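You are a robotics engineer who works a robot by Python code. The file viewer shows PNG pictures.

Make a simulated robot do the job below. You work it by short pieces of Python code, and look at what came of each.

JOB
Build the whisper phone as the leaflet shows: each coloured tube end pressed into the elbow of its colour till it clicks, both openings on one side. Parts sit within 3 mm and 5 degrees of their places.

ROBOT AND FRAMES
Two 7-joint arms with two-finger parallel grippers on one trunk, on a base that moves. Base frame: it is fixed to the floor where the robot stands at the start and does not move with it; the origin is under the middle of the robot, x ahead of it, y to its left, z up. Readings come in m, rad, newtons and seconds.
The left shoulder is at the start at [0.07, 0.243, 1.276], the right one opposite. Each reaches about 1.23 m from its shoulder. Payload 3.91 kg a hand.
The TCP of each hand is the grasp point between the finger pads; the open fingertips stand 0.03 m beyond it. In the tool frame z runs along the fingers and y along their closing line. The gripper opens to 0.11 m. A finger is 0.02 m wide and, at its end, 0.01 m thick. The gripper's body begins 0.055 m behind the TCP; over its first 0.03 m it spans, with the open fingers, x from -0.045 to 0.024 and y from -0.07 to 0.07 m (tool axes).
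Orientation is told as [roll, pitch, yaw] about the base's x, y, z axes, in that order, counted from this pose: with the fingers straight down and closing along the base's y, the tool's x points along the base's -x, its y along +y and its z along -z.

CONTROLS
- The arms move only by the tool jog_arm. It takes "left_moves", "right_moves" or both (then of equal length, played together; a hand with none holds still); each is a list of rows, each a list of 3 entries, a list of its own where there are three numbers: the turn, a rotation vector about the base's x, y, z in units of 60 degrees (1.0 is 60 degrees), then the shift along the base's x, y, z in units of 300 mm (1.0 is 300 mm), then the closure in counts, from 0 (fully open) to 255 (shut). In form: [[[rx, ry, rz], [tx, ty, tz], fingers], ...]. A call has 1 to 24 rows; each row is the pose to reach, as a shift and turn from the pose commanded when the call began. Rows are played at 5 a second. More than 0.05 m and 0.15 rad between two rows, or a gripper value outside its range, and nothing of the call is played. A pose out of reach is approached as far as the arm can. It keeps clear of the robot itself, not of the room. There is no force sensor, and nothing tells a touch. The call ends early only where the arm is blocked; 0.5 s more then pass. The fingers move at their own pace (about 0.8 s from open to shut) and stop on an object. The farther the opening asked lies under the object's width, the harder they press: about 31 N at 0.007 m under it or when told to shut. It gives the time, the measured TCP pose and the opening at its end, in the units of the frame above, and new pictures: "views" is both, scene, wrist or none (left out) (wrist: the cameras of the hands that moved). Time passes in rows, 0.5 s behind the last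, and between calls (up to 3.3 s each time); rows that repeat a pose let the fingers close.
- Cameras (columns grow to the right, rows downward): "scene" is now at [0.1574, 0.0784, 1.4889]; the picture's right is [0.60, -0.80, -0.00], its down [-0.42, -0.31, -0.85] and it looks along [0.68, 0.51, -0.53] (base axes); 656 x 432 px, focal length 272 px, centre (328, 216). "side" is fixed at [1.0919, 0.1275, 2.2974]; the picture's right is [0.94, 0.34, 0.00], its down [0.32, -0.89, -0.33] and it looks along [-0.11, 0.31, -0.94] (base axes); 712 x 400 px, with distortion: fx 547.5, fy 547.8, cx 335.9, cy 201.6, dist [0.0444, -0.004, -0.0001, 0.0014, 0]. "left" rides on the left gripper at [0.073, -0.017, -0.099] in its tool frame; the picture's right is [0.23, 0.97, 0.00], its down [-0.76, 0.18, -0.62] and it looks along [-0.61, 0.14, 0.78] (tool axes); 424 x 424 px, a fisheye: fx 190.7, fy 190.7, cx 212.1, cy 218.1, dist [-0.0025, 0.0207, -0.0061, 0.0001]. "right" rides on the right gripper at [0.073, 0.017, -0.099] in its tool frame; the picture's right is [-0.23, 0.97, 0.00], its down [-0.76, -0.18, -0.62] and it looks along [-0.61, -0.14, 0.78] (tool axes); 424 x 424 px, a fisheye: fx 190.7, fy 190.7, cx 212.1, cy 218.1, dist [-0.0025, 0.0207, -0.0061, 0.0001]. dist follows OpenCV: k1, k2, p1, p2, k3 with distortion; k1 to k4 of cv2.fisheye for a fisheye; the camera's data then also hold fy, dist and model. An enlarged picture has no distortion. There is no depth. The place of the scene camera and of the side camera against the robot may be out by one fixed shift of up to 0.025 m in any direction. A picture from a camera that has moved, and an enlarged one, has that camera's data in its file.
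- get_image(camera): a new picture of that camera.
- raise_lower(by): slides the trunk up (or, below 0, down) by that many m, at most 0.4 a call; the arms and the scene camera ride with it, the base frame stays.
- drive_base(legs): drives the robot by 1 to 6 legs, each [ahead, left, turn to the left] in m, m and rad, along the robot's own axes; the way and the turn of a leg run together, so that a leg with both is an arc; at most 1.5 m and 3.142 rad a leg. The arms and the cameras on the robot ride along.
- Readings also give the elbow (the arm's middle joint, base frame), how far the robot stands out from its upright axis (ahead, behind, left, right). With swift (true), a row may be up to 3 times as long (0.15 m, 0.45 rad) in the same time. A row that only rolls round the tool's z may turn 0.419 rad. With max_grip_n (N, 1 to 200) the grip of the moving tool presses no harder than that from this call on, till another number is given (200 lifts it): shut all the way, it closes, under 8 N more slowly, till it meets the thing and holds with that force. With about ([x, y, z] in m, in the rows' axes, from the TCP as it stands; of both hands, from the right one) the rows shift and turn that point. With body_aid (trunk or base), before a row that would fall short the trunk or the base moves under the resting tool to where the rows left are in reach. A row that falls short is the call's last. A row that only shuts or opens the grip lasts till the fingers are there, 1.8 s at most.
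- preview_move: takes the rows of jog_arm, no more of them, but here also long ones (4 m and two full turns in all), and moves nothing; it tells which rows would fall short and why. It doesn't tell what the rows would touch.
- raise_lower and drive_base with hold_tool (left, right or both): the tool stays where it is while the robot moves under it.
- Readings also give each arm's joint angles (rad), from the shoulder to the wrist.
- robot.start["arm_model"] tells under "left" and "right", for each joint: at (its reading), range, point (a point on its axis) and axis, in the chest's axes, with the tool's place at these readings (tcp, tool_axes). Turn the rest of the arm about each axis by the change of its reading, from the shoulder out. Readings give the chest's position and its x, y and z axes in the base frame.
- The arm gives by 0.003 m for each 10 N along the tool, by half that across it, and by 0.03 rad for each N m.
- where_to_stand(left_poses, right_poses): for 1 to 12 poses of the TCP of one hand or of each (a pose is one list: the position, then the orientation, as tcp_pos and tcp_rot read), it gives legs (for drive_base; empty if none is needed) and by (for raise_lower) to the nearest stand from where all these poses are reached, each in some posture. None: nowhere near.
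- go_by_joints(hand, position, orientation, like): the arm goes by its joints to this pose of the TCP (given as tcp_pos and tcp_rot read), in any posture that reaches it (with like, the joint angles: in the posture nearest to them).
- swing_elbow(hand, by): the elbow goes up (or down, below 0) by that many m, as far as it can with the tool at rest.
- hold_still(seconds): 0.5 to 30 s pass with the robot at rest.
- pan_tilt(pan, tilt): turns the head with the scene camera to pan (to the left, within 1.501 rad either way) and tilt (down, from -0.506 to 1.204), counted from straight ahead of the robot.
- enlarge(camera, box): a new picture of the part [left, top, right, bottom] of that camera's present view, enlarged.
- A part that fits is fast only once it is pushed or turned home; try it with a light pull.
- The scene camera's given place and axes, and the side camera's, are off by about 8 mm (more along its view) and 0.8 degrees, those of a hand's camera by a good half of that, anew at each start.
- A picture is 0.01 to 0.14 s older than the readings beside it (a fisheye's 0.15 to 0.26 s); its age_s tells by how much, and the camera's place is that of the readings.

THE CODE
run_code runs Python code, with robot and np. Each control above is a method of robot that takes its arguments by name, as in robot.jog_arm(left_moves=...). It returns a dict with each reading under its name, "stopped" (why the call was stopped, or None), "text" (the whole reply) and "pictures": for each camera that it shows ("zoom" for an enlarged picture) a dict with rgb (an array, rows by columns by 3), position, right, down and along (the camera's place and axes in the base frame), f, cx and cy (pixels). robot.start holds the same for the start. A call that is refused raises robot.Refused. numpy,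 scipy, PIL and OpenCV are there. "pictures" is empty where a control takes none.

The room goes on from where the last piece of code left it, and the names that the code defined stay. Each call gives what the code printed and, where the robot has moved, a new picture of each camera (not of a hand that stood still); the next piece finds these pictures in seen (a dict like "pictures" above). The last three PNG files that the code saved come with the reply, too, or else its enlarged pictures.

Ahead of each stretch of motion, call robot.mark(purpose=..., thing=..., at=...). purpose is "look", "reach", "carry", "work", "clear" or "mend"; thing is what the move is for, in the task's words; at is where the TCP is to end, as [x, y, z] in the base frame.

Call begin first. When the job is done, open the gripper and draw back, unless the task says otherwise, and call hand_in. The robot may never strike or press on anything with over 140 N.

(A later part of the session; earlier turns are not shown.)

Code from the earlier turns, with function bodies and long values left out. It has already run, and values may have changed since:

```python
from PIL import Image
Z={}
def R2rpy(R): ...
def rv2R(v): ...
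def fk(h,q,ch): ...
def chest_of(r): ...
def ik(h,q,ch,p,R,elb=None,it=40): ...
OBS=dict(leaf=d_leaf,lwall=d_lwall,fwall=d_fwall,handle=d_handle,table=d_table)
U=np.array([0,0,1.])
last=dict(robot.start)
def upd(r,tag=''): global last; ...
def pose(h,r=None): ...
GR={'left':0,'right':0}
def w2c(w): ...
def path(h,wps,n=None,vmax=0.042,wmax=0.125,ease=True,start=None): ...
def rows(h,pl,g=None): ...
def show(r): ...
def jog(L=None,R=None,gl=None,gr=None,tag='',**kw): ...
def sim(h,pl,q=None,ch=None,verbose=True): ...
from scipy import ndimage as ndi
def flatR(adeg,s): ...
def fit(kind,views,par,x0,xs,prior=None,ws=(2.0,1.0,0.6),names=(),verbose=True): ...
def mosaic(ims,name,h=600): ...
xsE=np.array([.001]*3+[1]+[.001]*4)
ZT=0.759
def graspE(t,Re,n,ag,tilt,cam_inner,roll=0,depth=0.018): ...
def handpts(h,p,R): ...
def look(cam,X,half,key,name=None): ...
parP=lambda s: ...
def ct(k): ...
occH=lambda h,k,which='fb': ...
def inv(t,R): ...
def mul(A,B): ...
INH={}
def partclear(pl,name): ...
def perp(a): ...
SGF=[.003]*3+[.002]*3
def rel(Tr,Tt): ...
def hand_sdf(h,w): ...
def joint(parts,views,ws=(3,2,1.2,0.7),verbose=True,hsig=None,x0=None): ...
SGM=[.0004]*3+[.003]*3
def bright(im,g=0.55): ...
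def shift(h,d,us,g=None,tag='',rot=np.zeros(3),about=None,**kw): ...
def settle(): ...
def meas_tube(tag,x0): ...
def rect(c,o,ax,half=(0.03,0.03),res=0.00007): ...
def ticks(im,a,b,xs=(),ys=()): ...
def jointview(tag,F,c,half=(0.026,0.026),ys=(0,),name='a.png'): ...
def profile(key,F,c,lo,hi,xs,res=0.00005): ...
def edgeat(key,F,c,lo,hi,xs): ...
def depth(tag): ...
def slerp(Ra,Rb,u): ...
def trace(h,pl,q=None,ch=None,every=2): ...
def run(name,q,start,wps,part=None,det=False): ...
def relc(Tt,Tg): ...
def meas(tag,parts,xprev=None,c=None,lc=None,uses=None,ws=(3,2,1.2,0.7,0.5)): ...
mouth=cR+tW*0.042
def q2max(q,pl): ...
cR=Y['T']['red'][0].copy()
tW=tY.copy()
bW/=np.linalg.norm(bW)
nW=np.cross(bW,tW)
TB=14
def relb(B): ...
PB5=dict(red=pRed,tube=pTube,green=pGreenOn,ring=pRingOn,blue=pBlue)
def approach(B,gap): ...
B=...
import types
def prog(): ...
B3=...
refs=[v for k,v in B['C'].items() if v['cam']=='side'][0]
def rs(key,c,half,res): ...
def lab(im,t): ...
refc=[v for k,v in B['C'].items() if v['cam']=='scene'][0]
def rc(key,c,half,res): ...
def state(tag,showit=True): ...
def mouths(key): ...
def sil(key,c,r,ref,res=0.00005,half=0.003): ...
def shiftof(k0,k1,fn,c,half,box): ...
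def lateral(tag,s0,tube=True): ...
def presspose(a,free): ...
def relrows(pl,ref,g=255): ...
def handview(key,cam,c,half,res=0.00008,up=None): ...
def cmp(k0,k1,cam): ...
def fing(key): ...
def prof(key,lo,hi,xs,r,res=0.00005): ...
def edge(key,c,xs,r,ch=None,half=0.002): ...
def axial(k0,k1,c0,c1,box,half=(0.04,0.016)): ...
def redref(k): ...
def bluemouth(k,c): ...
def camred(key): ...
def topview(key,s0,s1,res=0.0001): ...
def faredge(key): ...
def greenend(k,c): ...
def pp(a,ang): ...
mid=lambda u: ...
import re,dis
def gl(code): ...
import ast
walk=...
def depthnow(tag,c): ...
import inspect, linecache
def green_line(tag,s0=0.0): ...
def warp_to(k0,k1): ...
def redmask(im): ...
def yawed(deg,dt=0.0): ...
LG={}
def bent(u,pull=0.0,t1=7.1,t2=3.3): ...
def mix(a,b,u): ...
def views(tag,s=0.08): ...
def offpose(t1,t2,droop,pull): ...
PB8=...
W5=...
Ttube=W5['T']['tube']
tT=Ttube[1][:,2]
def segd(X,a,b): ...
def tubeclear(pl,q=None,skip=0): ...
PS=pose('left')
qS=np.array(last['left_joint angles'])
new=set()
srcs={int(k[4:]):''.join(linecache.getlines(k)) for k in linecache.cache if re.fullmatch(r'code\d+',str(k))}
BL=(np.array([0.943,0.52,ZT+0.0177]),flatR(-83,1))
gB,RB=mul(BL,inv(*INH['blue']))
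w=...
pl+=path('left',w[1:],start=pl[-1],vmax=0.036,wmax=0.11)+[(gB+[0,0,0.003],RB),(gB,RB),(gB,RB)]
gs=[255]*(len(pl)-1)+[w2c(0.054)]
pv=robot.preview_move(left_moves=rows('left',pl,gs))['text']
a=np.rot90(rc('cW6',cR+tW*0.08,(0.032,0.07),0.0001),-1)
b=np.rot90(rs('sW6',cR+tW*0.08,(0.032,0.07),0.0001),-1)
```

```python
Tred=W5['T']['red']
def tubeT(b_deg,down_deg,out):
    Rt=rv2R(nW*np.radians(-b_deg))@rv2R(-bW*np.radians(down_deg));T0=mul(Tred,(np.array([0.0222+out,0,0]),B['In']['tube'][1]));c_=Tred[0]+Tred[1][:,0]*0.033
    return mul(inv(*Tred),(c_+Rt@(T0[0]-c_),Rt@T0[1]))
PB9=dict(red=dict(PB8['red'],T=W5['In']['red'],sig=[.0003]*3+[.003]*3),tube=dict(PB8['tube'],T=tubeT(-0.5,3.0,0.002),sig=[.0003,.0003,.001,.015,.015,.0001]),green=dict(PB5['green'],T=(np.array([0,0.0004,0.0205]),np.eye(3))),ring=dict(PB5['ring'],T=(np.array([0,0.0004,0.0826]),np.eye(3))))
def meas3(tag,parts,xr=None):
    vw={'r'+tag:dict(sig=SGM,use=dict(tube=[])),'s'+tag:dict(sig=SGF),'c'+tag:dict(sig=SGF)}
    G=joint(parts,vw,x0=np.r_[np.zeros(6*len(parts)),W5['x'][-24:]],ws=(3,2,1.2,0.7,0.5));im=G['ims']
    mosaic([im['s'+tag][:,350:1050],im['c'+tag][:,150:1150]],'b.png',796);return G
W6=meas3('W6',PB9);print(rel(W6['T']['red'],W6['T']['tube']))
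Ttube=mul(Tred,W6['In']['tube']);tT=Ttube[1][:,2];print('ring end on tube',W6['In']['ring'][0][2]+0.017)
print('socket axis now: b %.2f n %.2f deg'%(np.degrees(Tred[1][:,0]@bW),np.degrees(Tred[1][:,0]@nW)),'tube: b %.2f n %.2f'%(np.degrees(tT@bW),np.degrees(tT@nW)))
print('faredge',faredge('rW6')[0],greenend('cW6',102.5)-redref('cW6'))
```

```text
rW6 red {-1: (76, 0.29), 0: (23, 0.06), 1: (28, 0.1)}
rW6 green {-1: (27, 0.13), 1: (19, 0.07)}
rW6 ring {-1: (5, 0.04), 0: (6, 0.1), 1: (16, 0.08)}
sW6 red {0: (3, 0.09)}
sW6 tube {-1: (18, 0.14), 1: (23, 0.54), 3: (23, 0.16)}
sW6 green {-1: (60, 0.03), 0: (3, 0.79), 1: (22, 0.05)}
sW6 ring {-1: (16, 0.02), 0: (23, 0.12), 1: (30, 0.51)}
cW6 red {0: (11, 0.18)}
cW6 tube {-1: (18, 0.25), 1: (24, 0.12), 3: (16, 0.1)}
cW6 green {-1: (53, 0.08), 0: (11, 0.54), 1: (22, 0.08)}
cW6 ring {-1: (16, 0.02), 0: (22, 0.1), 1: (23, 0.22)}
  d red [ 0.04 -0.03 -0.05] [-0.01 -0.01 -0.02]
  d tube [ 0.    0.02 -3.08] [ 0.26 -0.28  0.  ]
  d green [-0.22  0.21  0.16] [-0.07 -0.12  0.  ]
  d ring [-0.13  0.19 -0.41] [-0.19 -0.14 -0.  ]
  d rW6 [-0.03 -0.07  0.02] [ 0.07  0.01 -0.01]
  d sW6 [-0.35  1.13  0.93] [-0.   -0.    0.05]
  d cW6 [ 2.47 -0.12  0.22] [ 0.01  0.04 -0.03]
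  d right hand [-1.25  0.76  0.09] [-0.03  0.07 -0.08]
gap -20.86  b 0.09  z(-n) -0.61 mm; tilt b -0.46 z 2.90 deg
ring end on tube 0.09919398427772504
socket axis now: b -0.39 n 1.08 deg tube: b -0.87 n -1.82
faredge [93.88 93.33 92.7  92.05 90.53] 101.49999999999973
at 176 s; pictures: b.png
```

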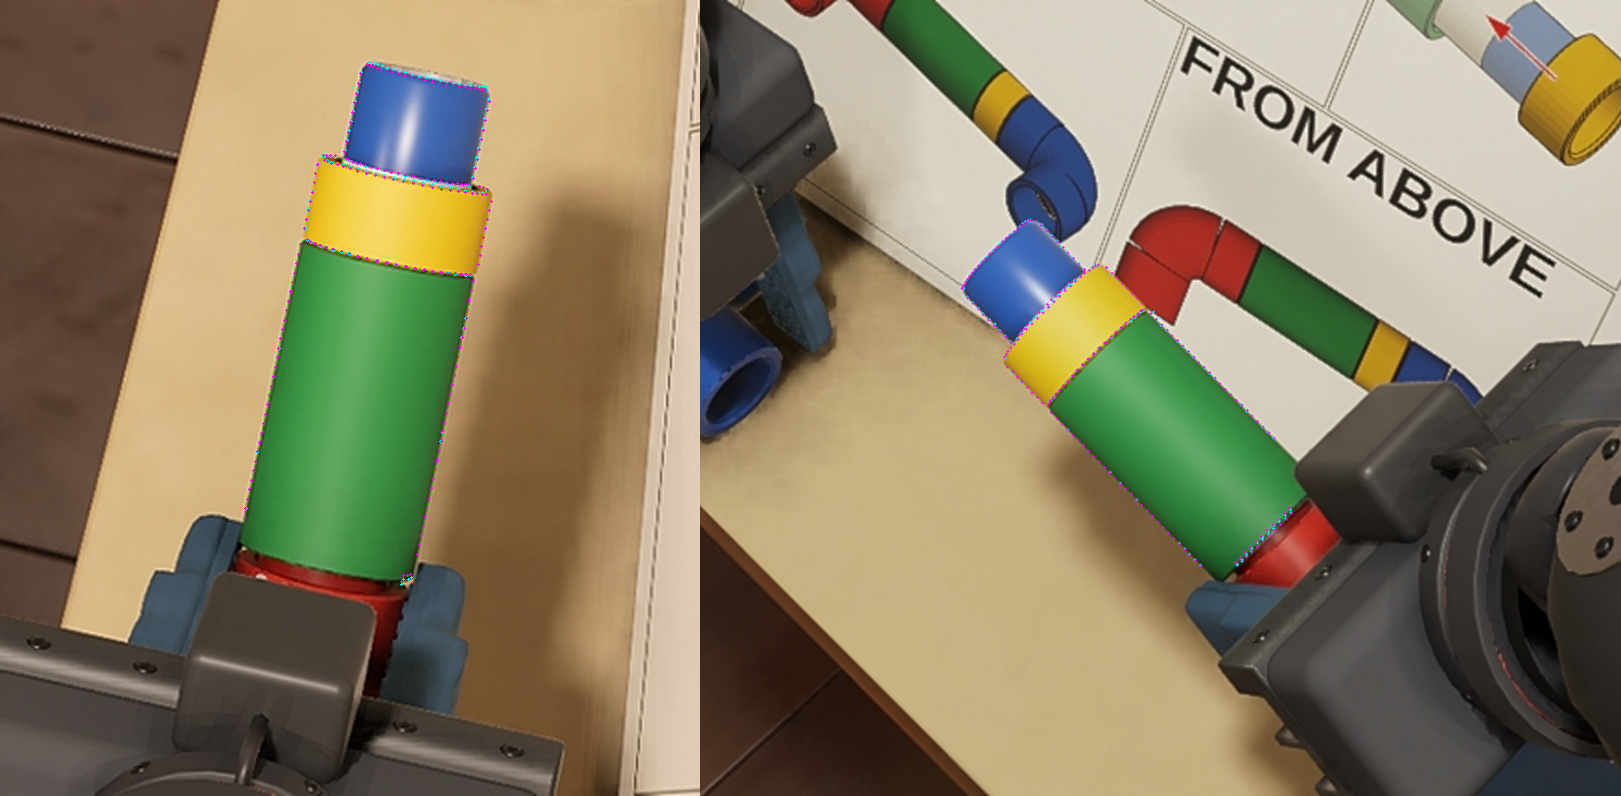

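```python
offs=[]
for tg,k,c in (('creep','cX3s',119.5),('ease X','cX5s',121.4),('pull X','cX6s',122.9),('in to detent','cX2s',124.5),('regrip and out','cX1',143.6)):
    try:
        Tb=mul(pose('left',LG[tg]),B3['In']['blue']);m_=Tb[0]+Tb[1][:,0]*0.042-cR
        print(tg,'left-frame t,b,n',np.round([m_@tW*1e3,m_@bW*1e3,m_@nW*1e3],2),'profile',round(bluemouth(k,c),2));offs.append(m_@tW*1e3-bluemouth(k,c))
    except Exception as e: print(tg,e)
print(np.mean(offs))
xs5=np.linspace(-0.004,0.006,11)
print('ring end',edge('cW6',118.8,xs5,0.018),'tip',edge('cW6',139,xs5,0.0124),'red mouth',edge('cW6',37.0,xs5,0.018,half=0.0012),'band',edge('cW6',39.0,xs5,0.01335,half=0.0012),'green',edge('cW6',40.2,xs5,0.018,half=0.0012),'finger',redref('cW6'))
for nm,X_ in (('red mouth',Tred[0]+Tred[1][:,0]*0.042),('tip',Ttube[0]+tT*0.12),('ring end',Ttube[0]+tT*0.0992)):
    m_=X_-cR;print(nm,np.round([m_@tW*1e3,m_@bW*1e3,m_@nW*1e3],2))
for nm,ref in (('s',refs),('c',refc)):
    print(nm,'band centre',sil(nm+'W6',cR+tW*0.128-nW*0.003,0.01335,ref,half=0.004)[0].mean(),'old latched',sil(nm+'Y2',cR+tW*0.131,0.01335,ref,half=0.004)[0].mean())
```

```text
creep left-frame t,b,n [117.52  -0.37  -0.27] profile 119.49
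ease X left-frame t,b,n [118.27   1.27  -0.78] profile 121.4
pull X left-frame t,b,n [120.88   0.62  -1.84] profile 122.85
in to detent left-frame t,b,n [122.99  -0.37  -0.02] profile 125.03
regrip and out left-frame t,b,n [141.34  -0.02  -1.85] profile 143.38
-2.2310590082804795
ring end 118.65109559240585 tip 138.56505174375795 red mouth 36.23462694254705 band 39.139164862408926 green 40.075681000873615 finger -0.4999999999999949
red mouth [38.14 -0.62 -2.97]
tip [137.2   -2.2   -6.56]
ring end [116.41  -1.89  -5.9 ]
s band centre -1.6884368089637274 old latched -0.9143767709233774
c band centre -0.6877547537400046 old latched 0.9981989984536224
at 176 s; pictures: none, as the robot has not moved
```

```python
tT=rv2R(nW*np.radians(0.6))@rv2R(-bW*np.radians(2.0))@tW
gA=cR+tW*0.132-bW*0.0012-nW*0.004
nT=nW-tT*(nW@tT);nT/=np.linalg.norm(nT)
Re_=np.stack([-tT,np.cross(nT,-tT),nT],1)
gT,RT=graspE(gA,Re_,nT,0.0,10,False,depth=0.02)
if abs(R2rpy(RT)[2]+1.47)>0.5: gT,RT=graspE(gA,Re_,nT,0.0,10,True,depth=0.02)
print(gT,R2rpy(RT));BLpos=(pose('left')[0].copy(),pose('left')[1].copy())
PS=pose('left');qS=np.array(last['left_joint angles']);ch=chest_of(last)
w=[(PS[0]+[0,0.004,0.05],PS[1]),((0.958,0.485,0.93),slerp(PS[1],RT,0.35)),(gT+tT*0.065+[-0.006,0,-0.01],slerp(PS[1],RT,0.85)),(gT+tT*0.028,RT),(gT,RT)]
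pl=path('left',w,vmax=0.036,wmax=0.11)+[(gT,RT)];gs=[GR['left']]*(len(pl)-1)+[255]
run('to tube',qS,PS,w);print(tubeclear(pl),np.round([(p_-gT)@tT for p_,_ in pl],3))
assert abs(R2rpy(RT)[1]-0.09)<0.03 and abs(R2rpy(RT)[2]+1.46)<0.05
pv=robot.preview_move(left_moves=rows('left',pl,gs))['text'];print(pv);assert 'every' in pv
robot.mark(purpose='mend',thing='tube, by its blue band',at=gT.tolist())
r=jog(L=pl,gl=gs,tag='grip tube')
def views2(tag):
    look('side',cR+tW*0.07,0.08,'s'+tag);look('scene',cR+tW*0.08,0.07,'c'+tag);look('right',mouth-tW*0.024+bW*0.012,0.06,'r'+tag);look('left',pose('left')[0]-tW*0.012,0.05,'l'+tag)
    a=np.rot90(rc('c'+tag,cR+tW*0.085,(0.032,0.07),0.0001),-1);b=np.rot90(rs('s'+tag,cR+tW*0.07,(0.032,0.07),0.0001),-1)
    Image.fromarray(np.vstack([a,b])).save('a.png');mosaic([Z['l'+tag]['rgb'],Z['r'+tag]['rgb']],'b.png',640)
    f_=redref('c'+tag);print(tag,'finger %.2f'%f_,'faredge',faredge('r'+tag)[0],'line',*green_line(tag));return f_
views2('V1')
```

```text
[0.991  0.3769 0.9732] [ 0.0049  0.0871 -1.4471]
to tube 8 [-0.13  0.94 -0.47  2.38  0.65 -1.72 -0.83] e 0.0 lim 0.13 sw [86, 86, 67] 65 {'leaf': (0.095, 0.031), 'table': (0.126, 0.027)} other 0.053 
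[ 0.084  0.075  0.061  0.054  0.055  0.038  0.007 -0.014 -0.013 -0.013] [ 0.079  0.089  0.095  0.097  0.091  0.072  0.042  0.014 -0.     0.   ]
every row is in reach
stopped: None clock 178.9
left [0.9899, 0.3758, 0.9725] [0.008, 0.09, -1.442] w 0.0257 q [-0.143  0.934 -0.469  2.402  0.627 -1.735 -0.813] elb [0.5712, 0.6302, 1.1428] sw 64.1
right [1.0048, 0.269, 0.9425] [-0.003, -0.591, 1.691] w 0.0348 q [ 1.67  -0.218 -2.534  2.098  0.047 -0.649  1.874] elb [1.2838, 0.0179, 1.4971] sw 134.4
base [0.6879, -0.032, 0.252] chest [0.6928, -0.0204, 1.4767] [-0.922, 0.018]
V1 finger -0.25 faredge [ 93.29  92.63  92.03  91.01 118.04] line [-0.8  -1.3  -1.02 -0.99 -1.8  -1.67] [ 0.   -0.25  1.  ] [-0.5  -0.75  1.  ]
at 179 s; pictures: scene, left, side, a.png, b.png
```

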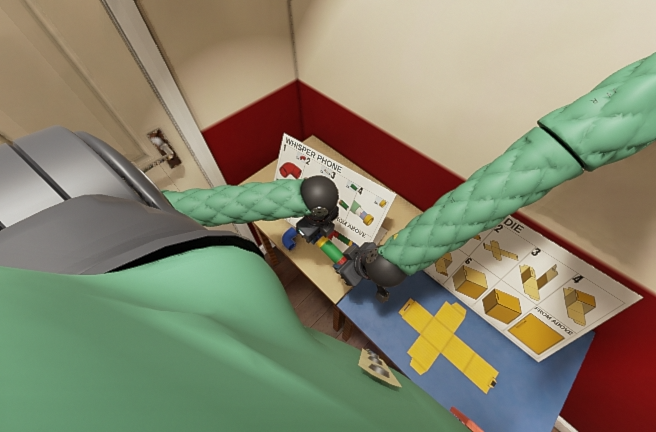

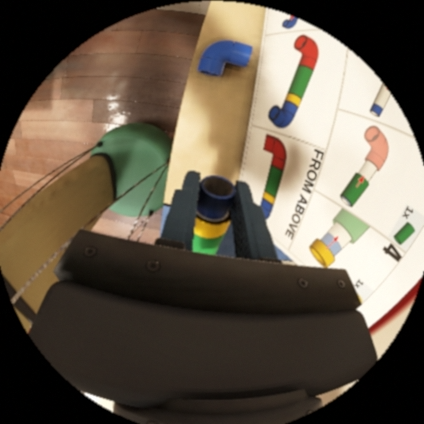

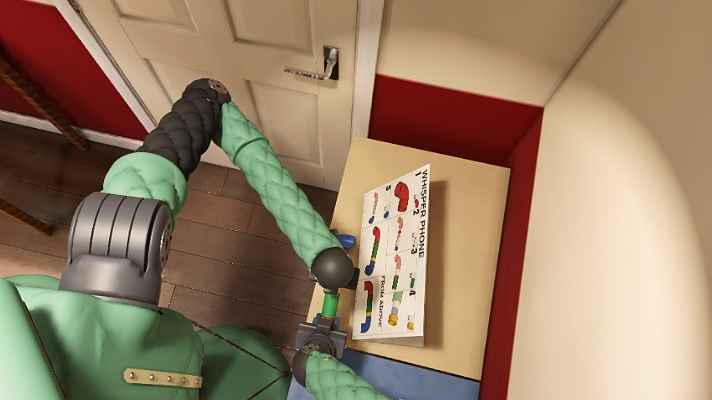

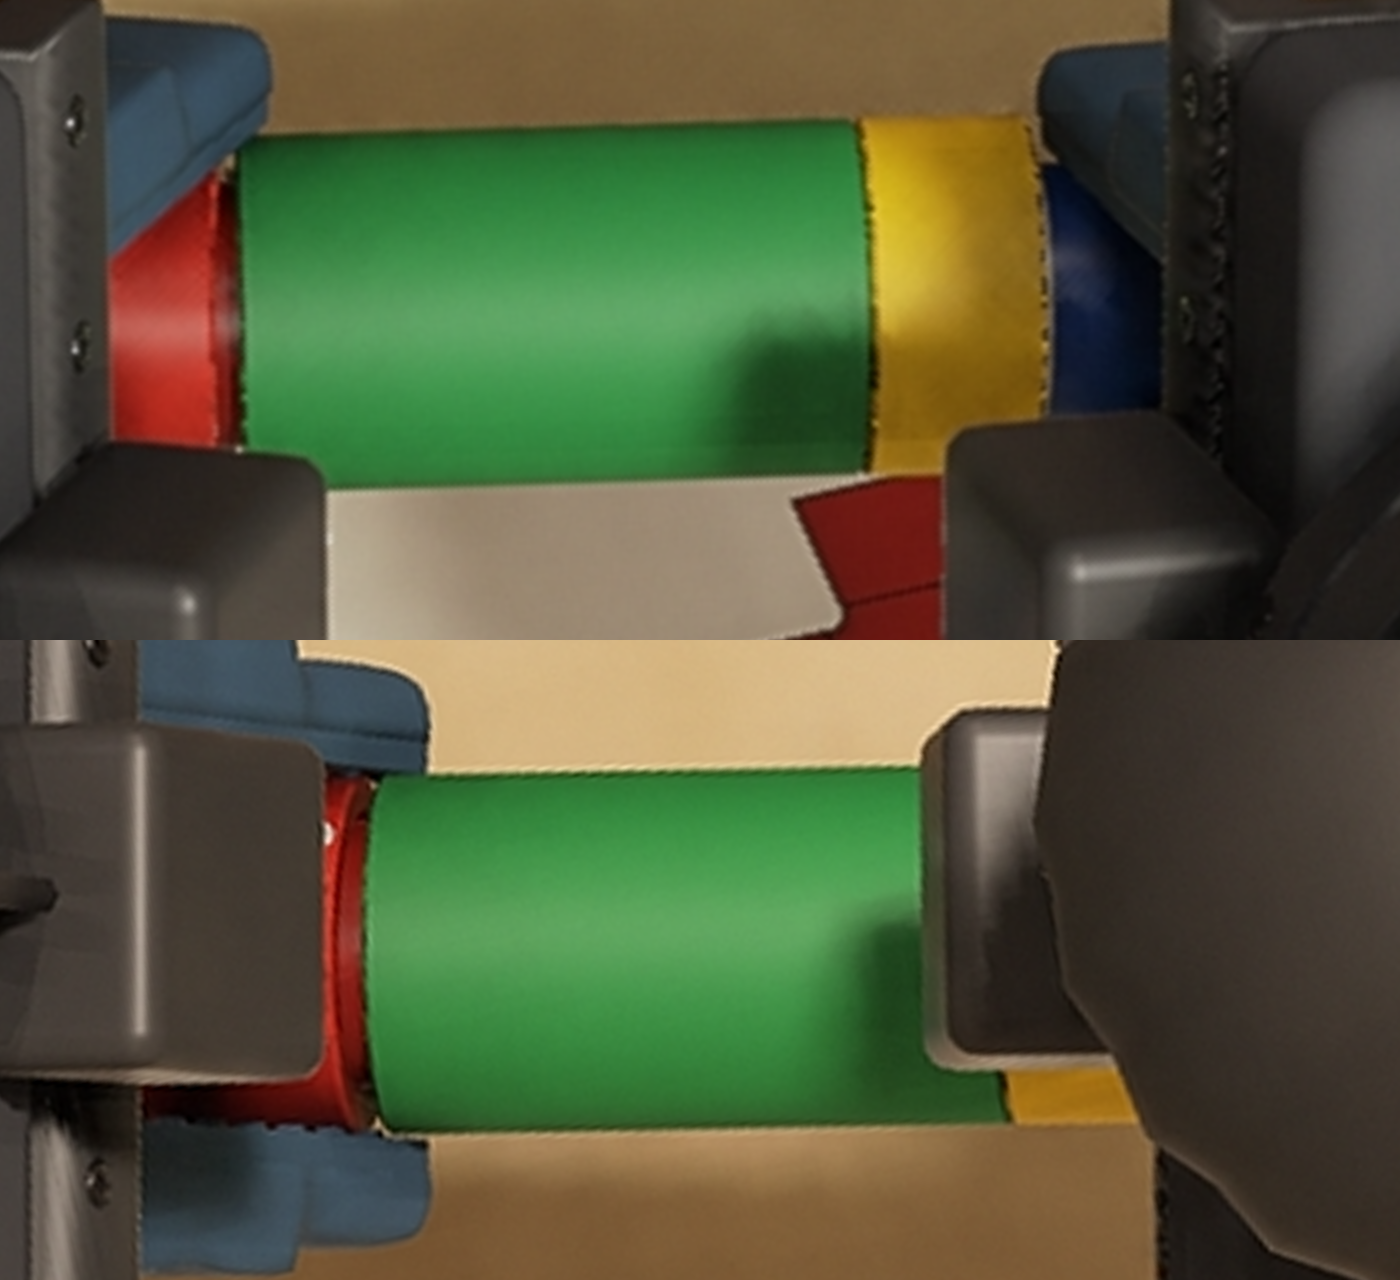

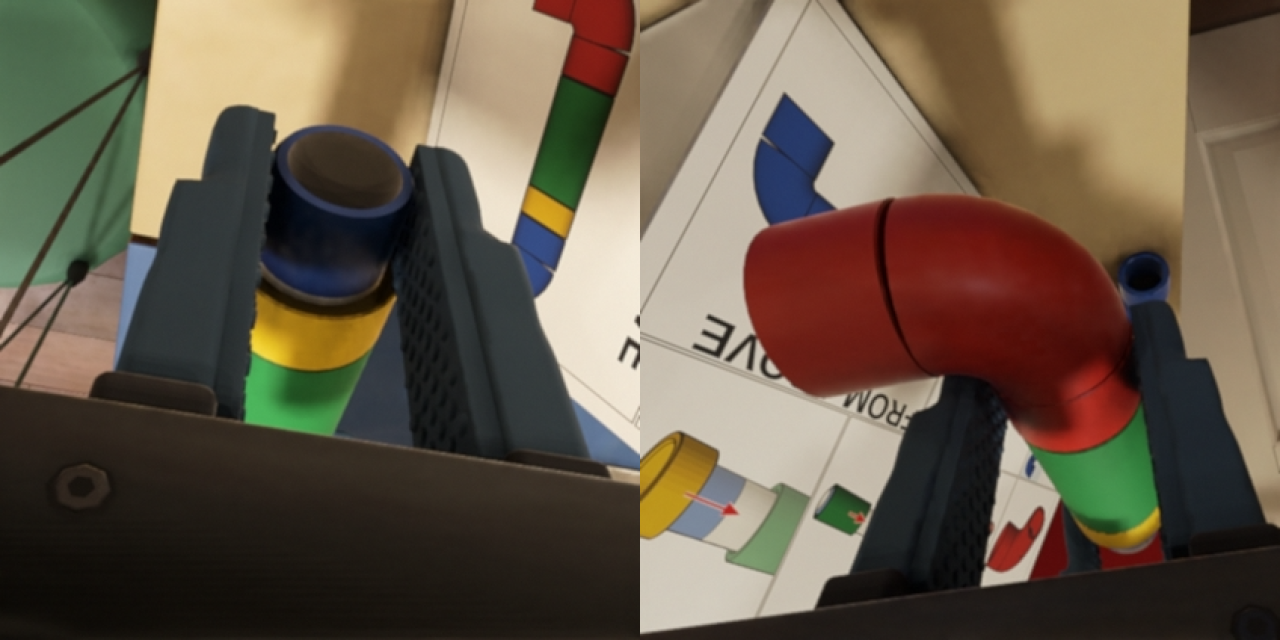

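```python
PS=pose('left');cS4=cR+tW*0.025-bW*0.0004-nW*0.0004
def lifted(u):
    Rq=rv2R(bW*np.radians(2.9*u))@rv2R(-nW*np.radians(0.85*u));return cS4+Rq@(PS[0]-cS4),Rq@PS[1]
print((lifted(1)[0]-PS[0])@nW,(lifted(1)[0]-PS[0])@bW)
pL_,RL_=lifted(1);pR_=pose('right')[0];FREE=0.002
tS=rv2R(bW*np.radians(0.8))@tW
def presspose(a,free):
    u=0.48*max(0,a-free)*1e3
    R1=rv2R(bW*np.radians(-0.09*u));R2=rv2R(bW*np.radians(-0.095*u))
    p=pL_-tS*a
    return pR_+R2@(p-pR_),R2@R1@RL_
pl=[lifted(0.45),lifted(0.9)]+[presspose(a_,FREE) for a_ in (0.0008,0.003,0.006,0.009,0.0115,0.0115)]
sim('left',pl)
robot.mark(purpose='work',thing='red tube end into the red elbow, till it clicks',at=(pL_-tW*0.007).tolist())
r=jog(L=pl,gl=255,tag='press tube 2');CMD5=pl[-1]
f_=views2('V2')
print('red mouth',edge('cV2',36.7+f_,xs5,0.018,half=0.0012),'ring end',edge('cV2',116.7+f_,xs5,0.018))
```

```text
0.005549056471311287 0.001632885625845661
sim left 8 rows q [-0.1   0.9  -0.51  2.39  0.59 -1.78 -0.82] err 0.0 elb [0.584 0.623 1.127] sw 61.6 {'leaf': (0.17, 0.099), 'lwall': (0.169, 0.471), 'fwall': (0.383, 0.372), 'handle': (0.166, 0.425), 'table': (0.283, 0.183), 'leaf2': (0.359, 0.319)}
stopped: None clock 180.6
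left [0.9929, 0.3669, 0.9761] [0.003, 0.138, -1.457] w 0.0257 q [-0.101  0.909 -0.518  2.409  0.581 -1.799 -0.808] elb [0.585, 0.6207, 1.1279] sw 61.7
right [1.0052, 0.2648, 0.9419] [-0.003, -0.586, 1.692] w 0.0348 q [ 1.67  -0.215 -2.539  2.103  0.047 -0.651  1.873] elb [1.2876, 0.017, 1.5001] sw 134.6
base [0.6879, -0.0319, 0.252] chest [0.693, -0.0206, 1.4767] [-0.922, 0.018]
V2 finger -5.35 faredge [97.77 97.84 97.73 97.29 96.81] line [-0.42 -0.48 -0.11 -0.21 -0.14  0.14] [0.2 4.9 1. ] [-0.3   4.35  0.99]
red mouth 31.724167636148625 ring end 112.00914105908278
at 181 s; pictures: scene, right, left, side, a.png, b.png
```

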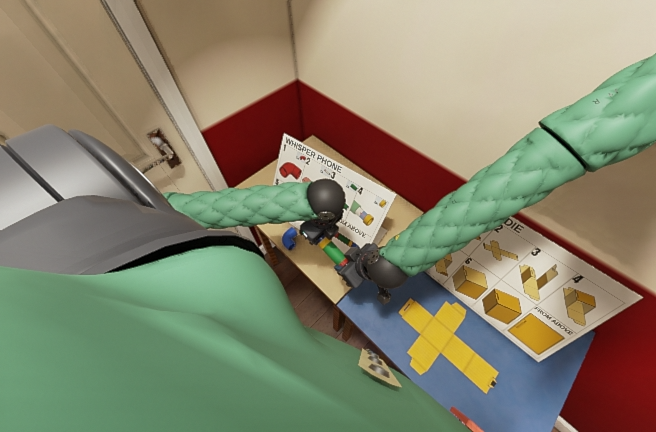

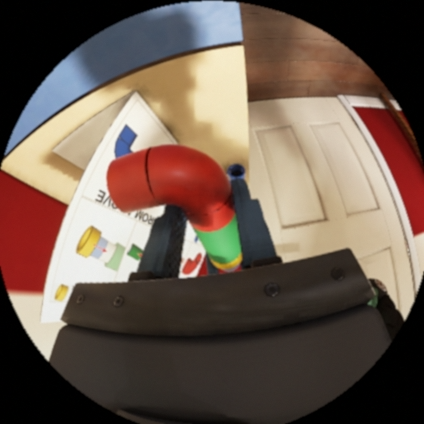

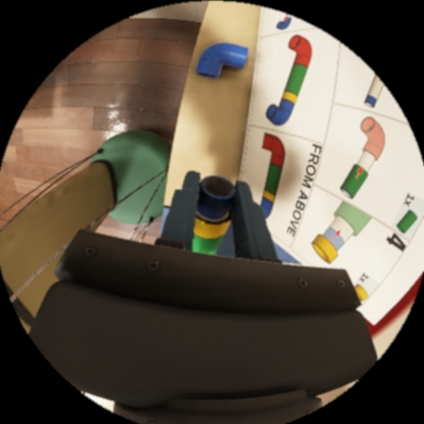

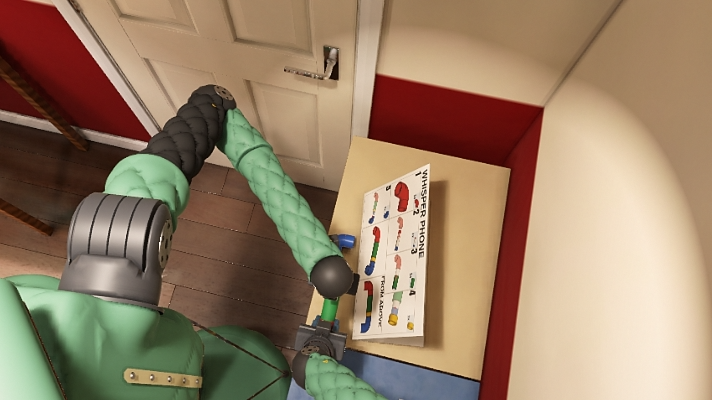

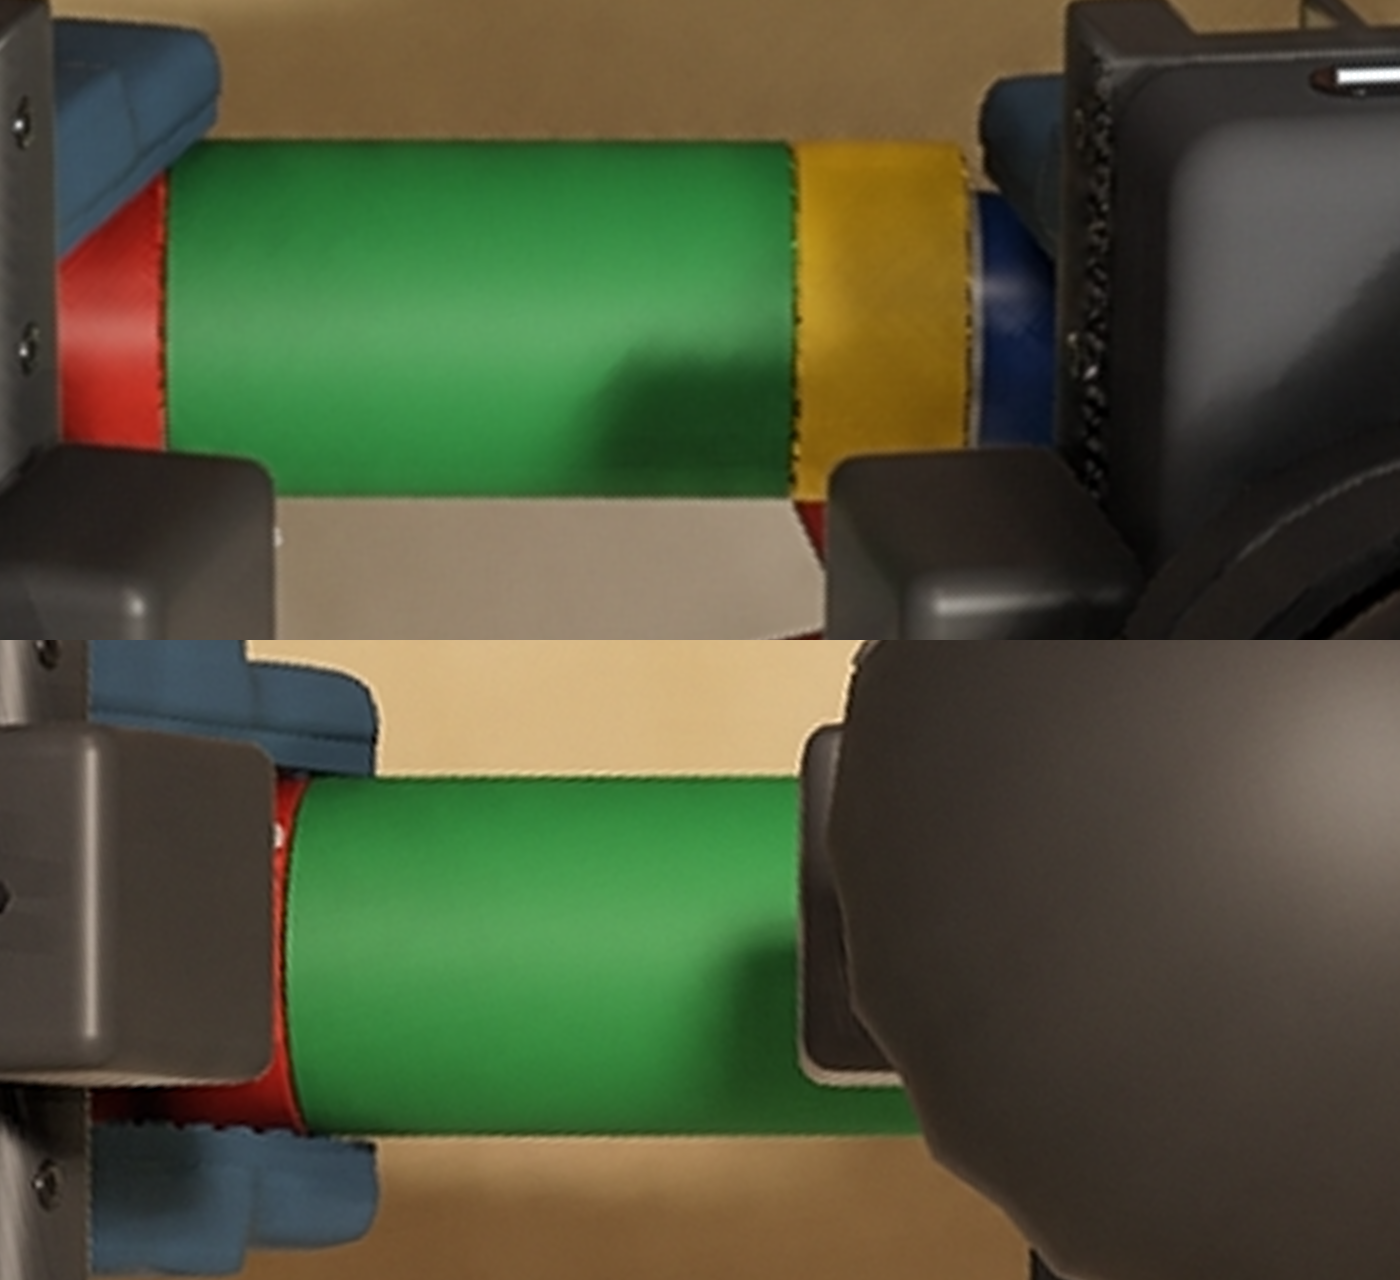

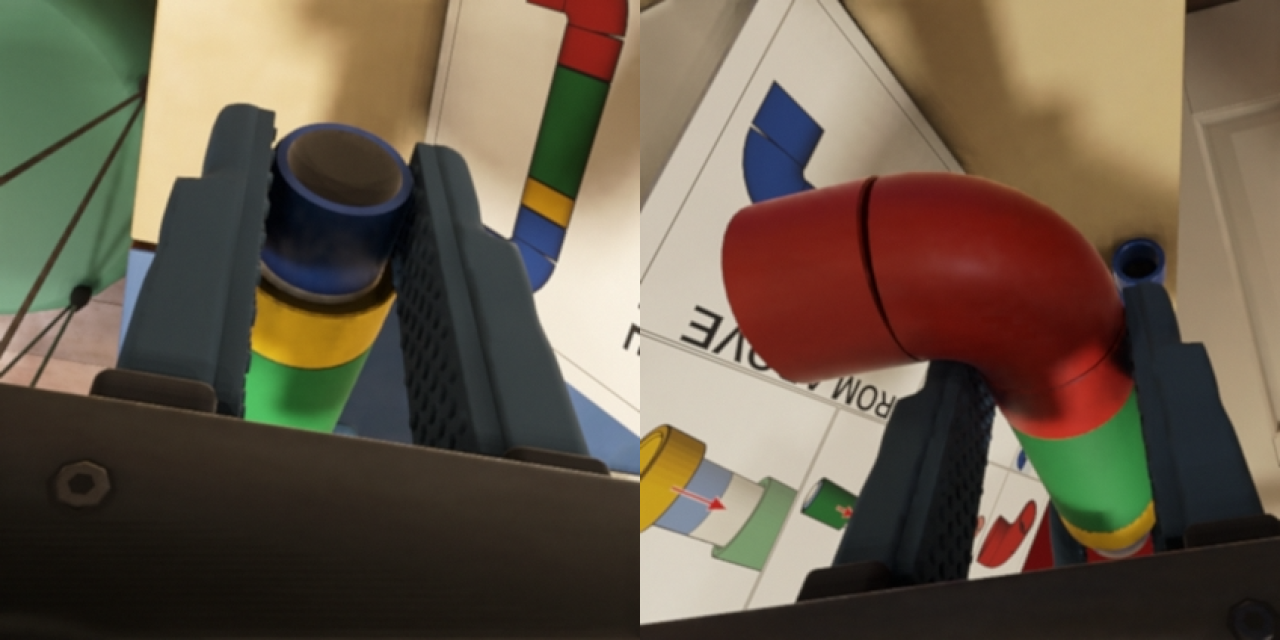

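```python
def marks(k,m0,b0):
    xs_=np.linspace(-0.003,0.006,19)
    s,p=prof(k,m0*1e-3-0.003,m0*1e-3+0.003,xs_,0.018);v=ndi.gaussian_filter1d(p[:,0],2);lv=0.75*np.median(v[:20]);i=np.where(v<lv)[0][0];mo=s[i-1]+(v[i-1]-lv)/(v[i-1]-v[i])*0.05
    xs_=np.linspace(0.001,0.007,13)
    s,p=prof(k,b0*1e-3-0.002,b0*1e-3+0.0025,xs_,0.01335);v=ndi.gaussian_filter1d(p[:,0],2);g=np.gradient(v);i0=np.where(p[:,2]>p[:,0]*0.85)[0][0];g[:i0]=0;i=g.argmin();w_=np.maximum(-g+0.5*g[i],0)*(np.abs(s-s[i])<0.6);bd=(s*w_).sum()/w_.sum()
    print(k,'mouth %.2f band %.2f between %.2f'%(mo,bd,bd-mo));return bd-mo
for k,m0,b0 in (('cY2',40.8,121.2),('cB1',40.8,121.2),('cB2',40.8,121.2),('cG1',40.3,121),('cd1',39,119.5),('cd2',36.3,116.6),('cd3',41.4,121.8),('cW6',36.3,118.8),('cV1',36.5,118.7),('cV2',31.6,112.5)):
    try: marks(k,m0,b0)
    except Exception as e: print(k,e)
```

```text
cY2 mouth 39.77 band 119.60 between 79.83
cB1 mouth 40.41 band 121.09 between 80.69
cB2 mouth 40.47 band 121.19 between 80.73
cG1 index 0 is out of bounds for axis 0 with size 0
cd1 index 0 is out of bounds for axis 0 with size 0
cd2 index 0 is out of bounds for axis 0 with size 0
cd3 index 0 is out of bounds for axis 0 with size 0
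cW6 mouth 37.17 band 119.12 between 81.96
cV1 mouth 37.54 band 119.50 between 81.96
cV2 mouth 31.65 band 112.39 between 80.74
at 181 s; pictures: none, as the robot has not moved
```

```python
pl=[presspose(a_,FREE) for a_ in (0.009,0.0055,0.0025,0.0008,0.0)]
robot.mark(purpose='work',thing='light pull to check the red click',at=(pose('left')[0]+tW*0.006).tolist())
r=robot.jog_arm(left_moves=relrows(pl,CMD5)); upd(r,'pull tube 2'); show(r);CMD5=pl[-1]
f_=views2('V3');marks('cV3',37+f_,117.8+f_)
```

```text
stopped: None clock 181.8
left [0.9925, 0.3732, 0.9774] [0.003, 0.138, -1.457] w 0.0257 q [-0.105  0.923 -0.51   2.409  0.592 -1.792 -0.812] elb [0.58, 0.632, 1.1379] sw 62.8
right [1.0045, 0.2704, 0.9434] [-0.004, -0.59, 1.691] w 0.0348 q [ 1.672 -0.22  -2.534  2.096  0.052 -0.648  1.874] elb [1.286, 0.0189, 1.5013] sw 134.5
base [0.6879, -0.0319, 0.252] chest [0.693, -0.0205, 1.4767] [-0.922, 0.018]
V3 finger 0.95 faredge [97.48 97.53 97.34 97.14 96.62] line [-0.31 -0.35 -0.08 -0.23 -0.12  0.24] [ 0.3  -1.35  1.  ] [-0.3  -1.85  1.  ]
cV3 mouth 37.86 band 118.52 between 80.67
at 182 s; pictures: scene, right, left, side, a.png, b.png
```

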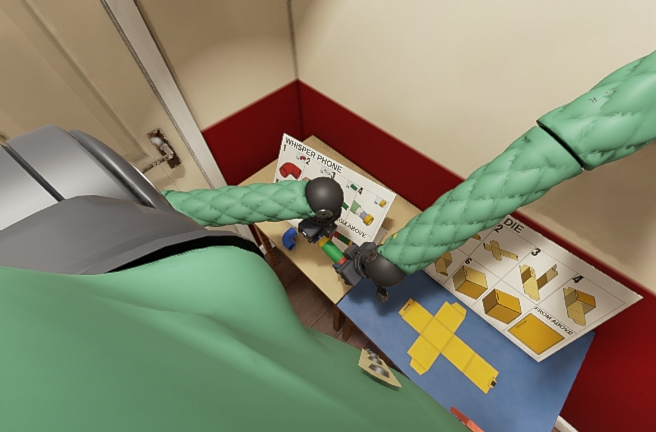

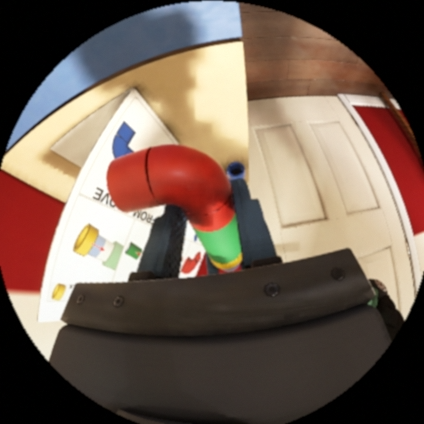

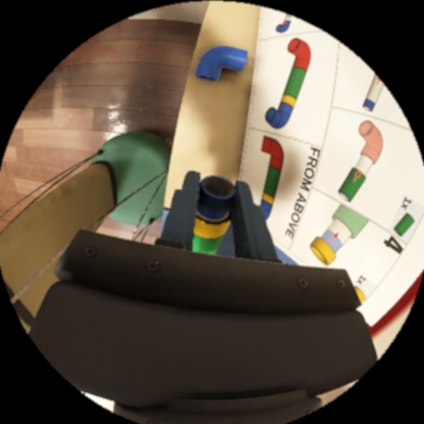

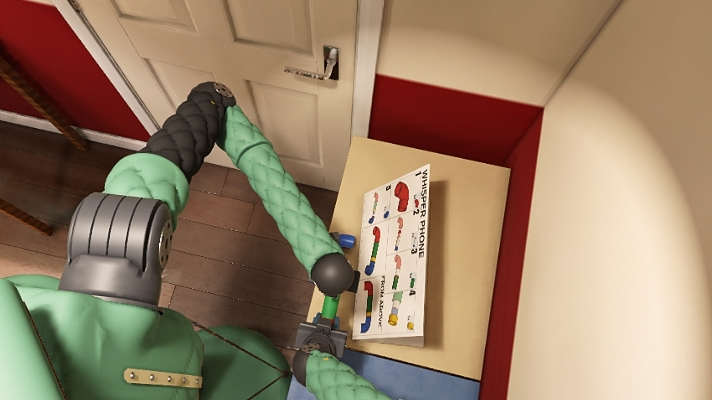

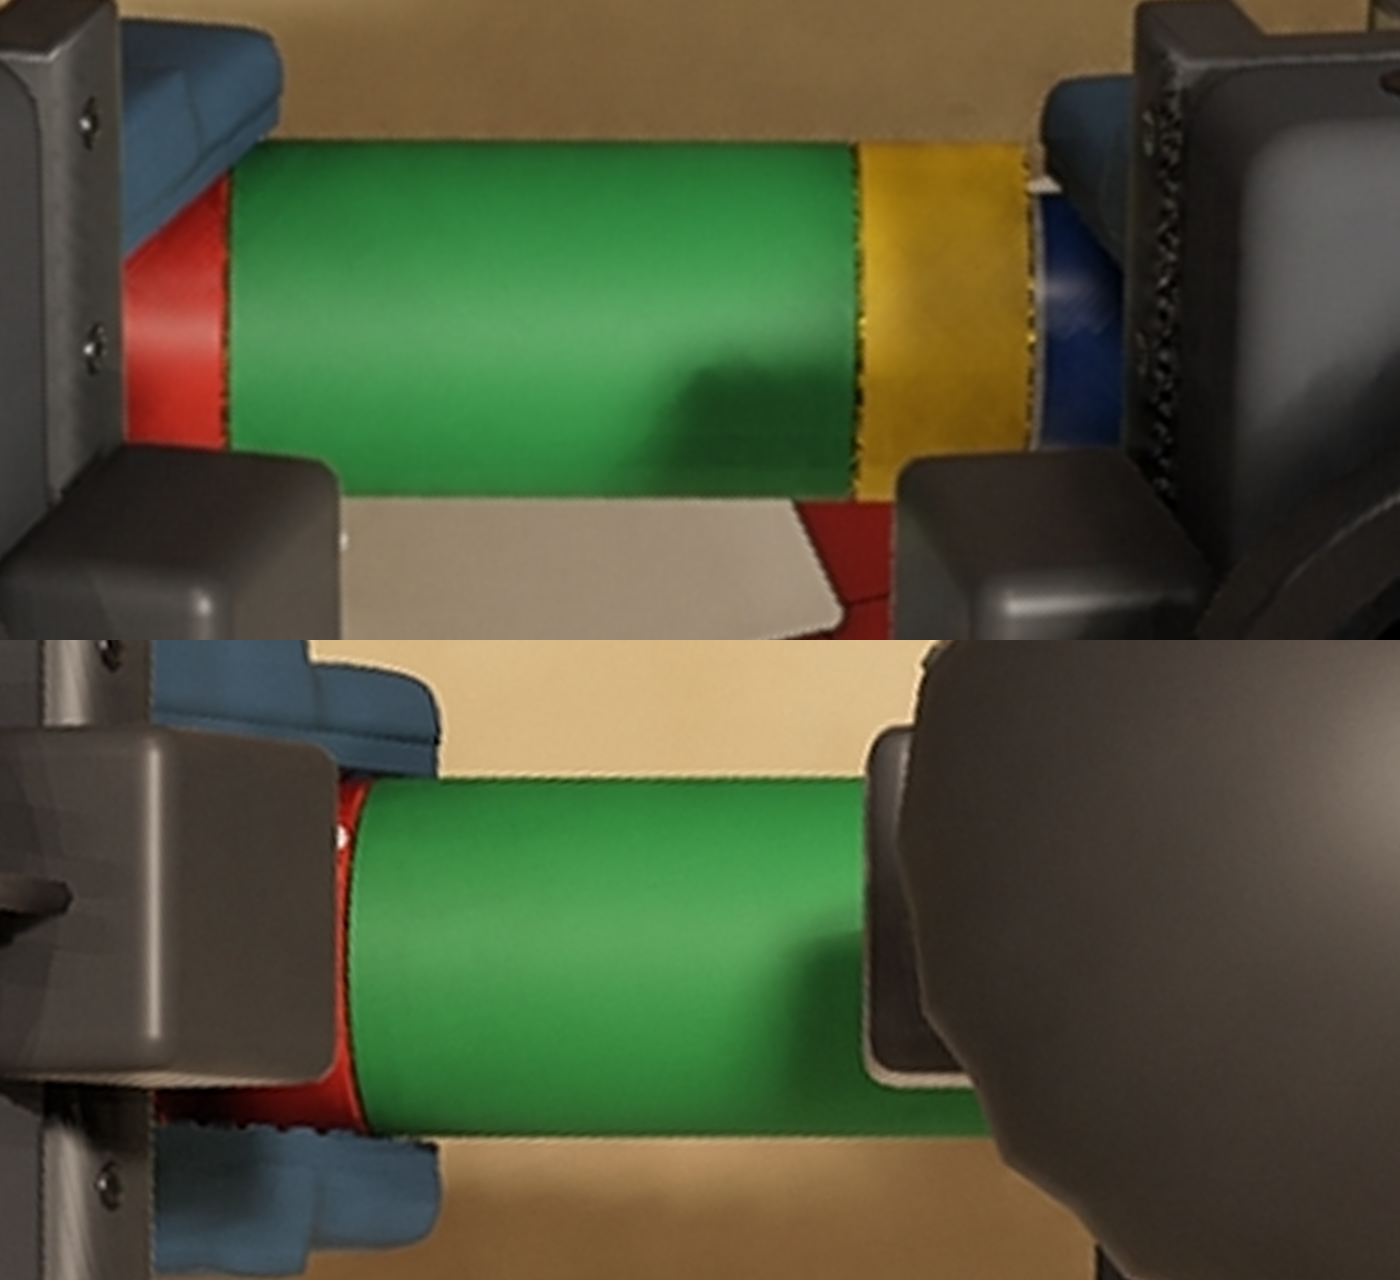

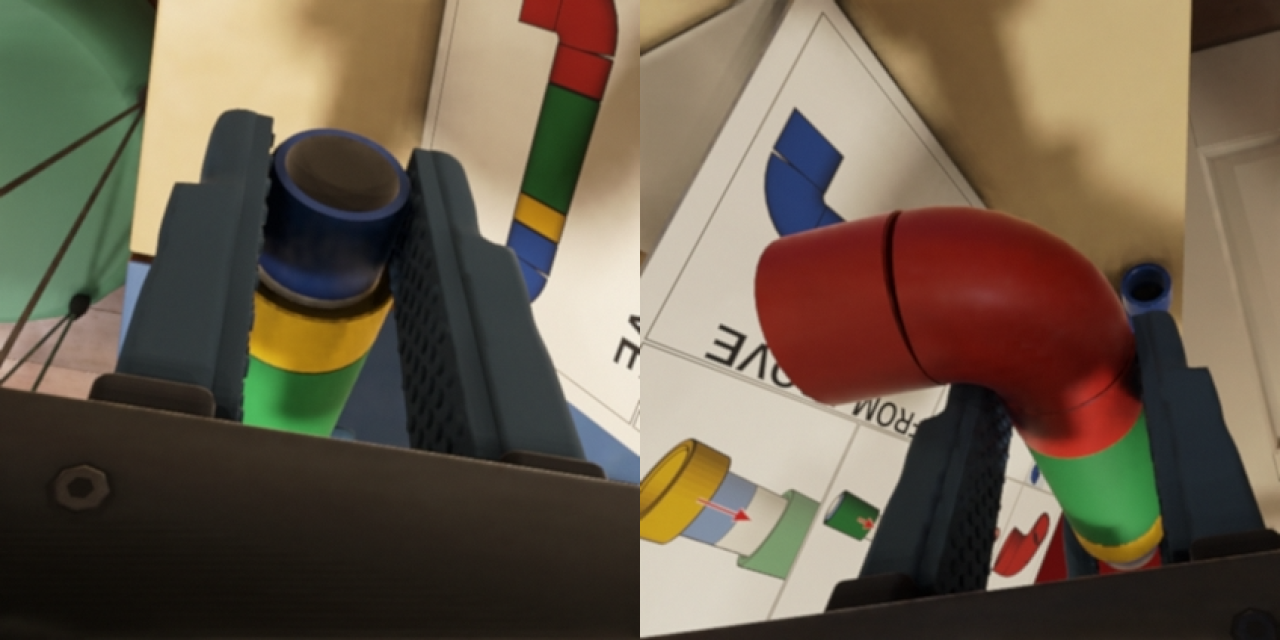

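```python
BL0=mul(BLpos,INH['blue']);print(BL0[0],np.degrees(np.arctan2(BL0[1][1,0],BL0[1][0,0])))
print(xsE, U, TB)
look('left',BL0[0]+BL0[1]@[0.015,0.015,0],0.05,'lb3')
xb3,im=fit('elbow',[dict(p=ct('lb3'),occ=occH('left','lb3'))],parP(1),[*BL0[0],np.degrees(np.arctan2(BL0[1][1,0],BL0[1][0,0]))],xsE[:4],ws=(4,2,1,.6));mosaic(im,'a.png',848)
print(xb3)
```

```text
[0.9449 0.5211 0.7769] -83.27815098528193
[0.001 0.001 0.001 1.    0.001 0.001 0.001 0.001] [0. 0. 1.] 14
elbow [  0.9445   0.5225   0.7755 -83.6781] med mm [0.111] [159]
[  0.9445   0.5225   0.7755 -83.6781]
at 182 s; pictures: a.png
```

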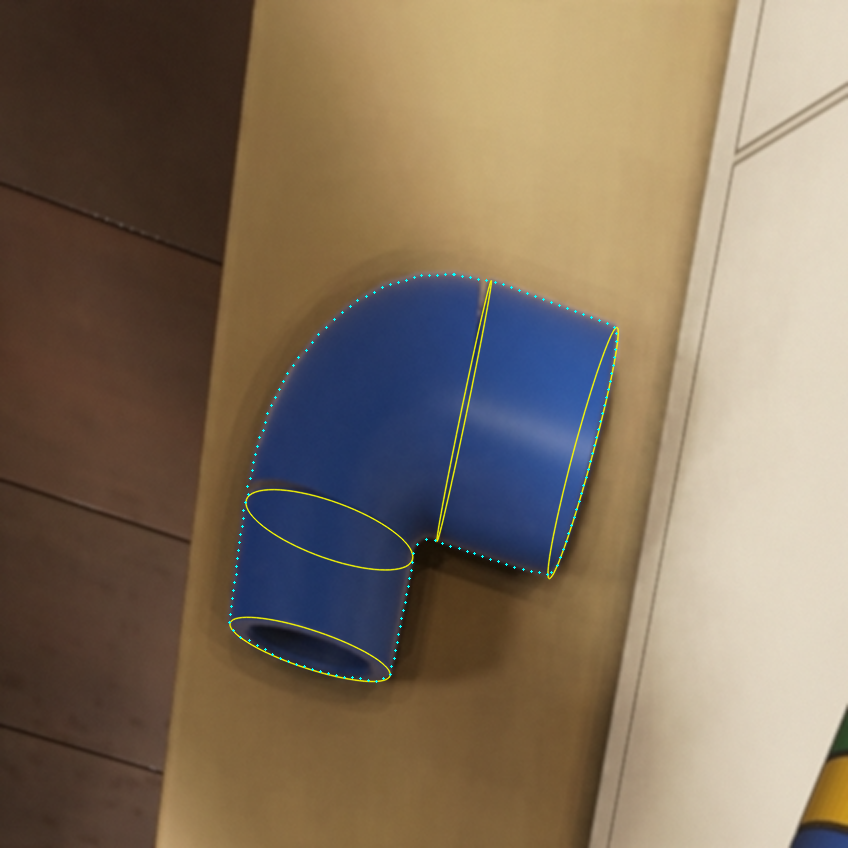

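```python
BLUE=(np.array([0.9447,0.5214,0.7769]),flatR(-83.5,1));gB,RB=graspE(*BLUE,U,0.0312,TB,False,depth=0.02)
print(gB,R2rpy(RB),BLpos[0])
PS=pose('left');qS=np.array(last['left_joint angles']);ch=chest_of(last);go=w2c(0.054)
Ttube=(cR+tW*0.0155,None);tT=tS
w=[(PS[0]+tS*0.03,PS[1]),(PS[0]+tS*0.065+[-0.008,0,-0.012],slerp(PS[1],RB,0.15)),((gB[0]+0.005,gB[1]-0.008,0.93),slerp(PS[1],RB,0.65)),(gB+[0,0,0.055],RB),(gB,RB)]
pl=[PS]+path('left',w,vmax=0.036,wmax=0.11)+[(gB,RB)];gs=[go]*(len(pl)-1)+[255]
sim('left',pl);print(tubeclear(pl))
rw=rows('left',pl,gs);pv=robot.preview_move(left_moves=rw)['text'];print(pv);assert 'every' in pv
robot.mark(purpose='reach',thing='blue elbow',at=gB.tolist())
r=jog(L=pl,gl=gs,tag='grasp blue 2')
look('side',cR+tW*0.07,0.08,'sV4');look('scene',cR+tW*0.08,0.07,'cV4');look('right',mouth-tW*0.024+bW*0.012,0.06,'rV4')
a=np.rot90(rc('cV4',cR+tW*0.08,(0.032,0.07),0.0001),-1);b=np.rot90(rs('sV4',cR+tW*0.08,(0.032,0.07),0.0001),-1)
Image.fromarray(np.vstack([a,b])).save('a.png')
f_=redref('cV4');print('finger %.2f'%f_,'faredge',faredge('rV4')[0],'line',*green_line('V4'));marks('cV4',37+f_,117.8+f_)
```

```text
[0.9477 0.4952 0.7963] [ 0.     -0.2443 -1.4573] [0.9483 0.4939 0.7963]
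sim left 11 rows q [-0.39  1.02 -0.32  1.96  1.   -1.1  -1.28] err 0.0 elb [0.501 0.644 1.193] sw 87.8 {'leaf': (0.086, 0.022), 'lwall': (0.101, 0.289), 'fwall': (0.381, 0.371), 'handle': (0.165, 0.265), 'table': (0.104, 0.006), 'leaf2': (0.365, 0.327)}
[-0.009 -0.01   0.022  0.053  0.055  0.059  0.07   0.081  0.093  0.098  0.098]
every row is in reach
stopped: None clock 185.8
left [0.9471, 0.4963, 0.7966] [-0.001, -0.245, -1.46] w 0.0349 q [-0.415  1.012 -0.29   1.986  0.983 -1.115 -1.272] elb [0.4932, 0.6378, 1.1955] sw 87.0
right [1.0044, 0.27, 0.9417] [-0.006, -0.591, 1.695] w 0.0348 q [ 1.667 -0.216 -2.536  2.096  0.044 -0.649  1.874] elb [1.2879, 0.02, 1.4972] sw 134.4
base [0.6879, -0.0319, 0.252] chest [0.6926, -0.0208, 1.4769] [-0.922, 0.018]
finger -0.95 faredge [97.51 97.65 97.68 97.55 97.13] line [-0.43 -0.52 -0.18 -0.01  0.09  0.21] [ 0.2 -0.3  1. ] [ 0.   -0.05  1.  ]
cV4 mouth 36.02 band 116.65 between 80.63
at 186 s; pictures: scene, left, side, a.png
```

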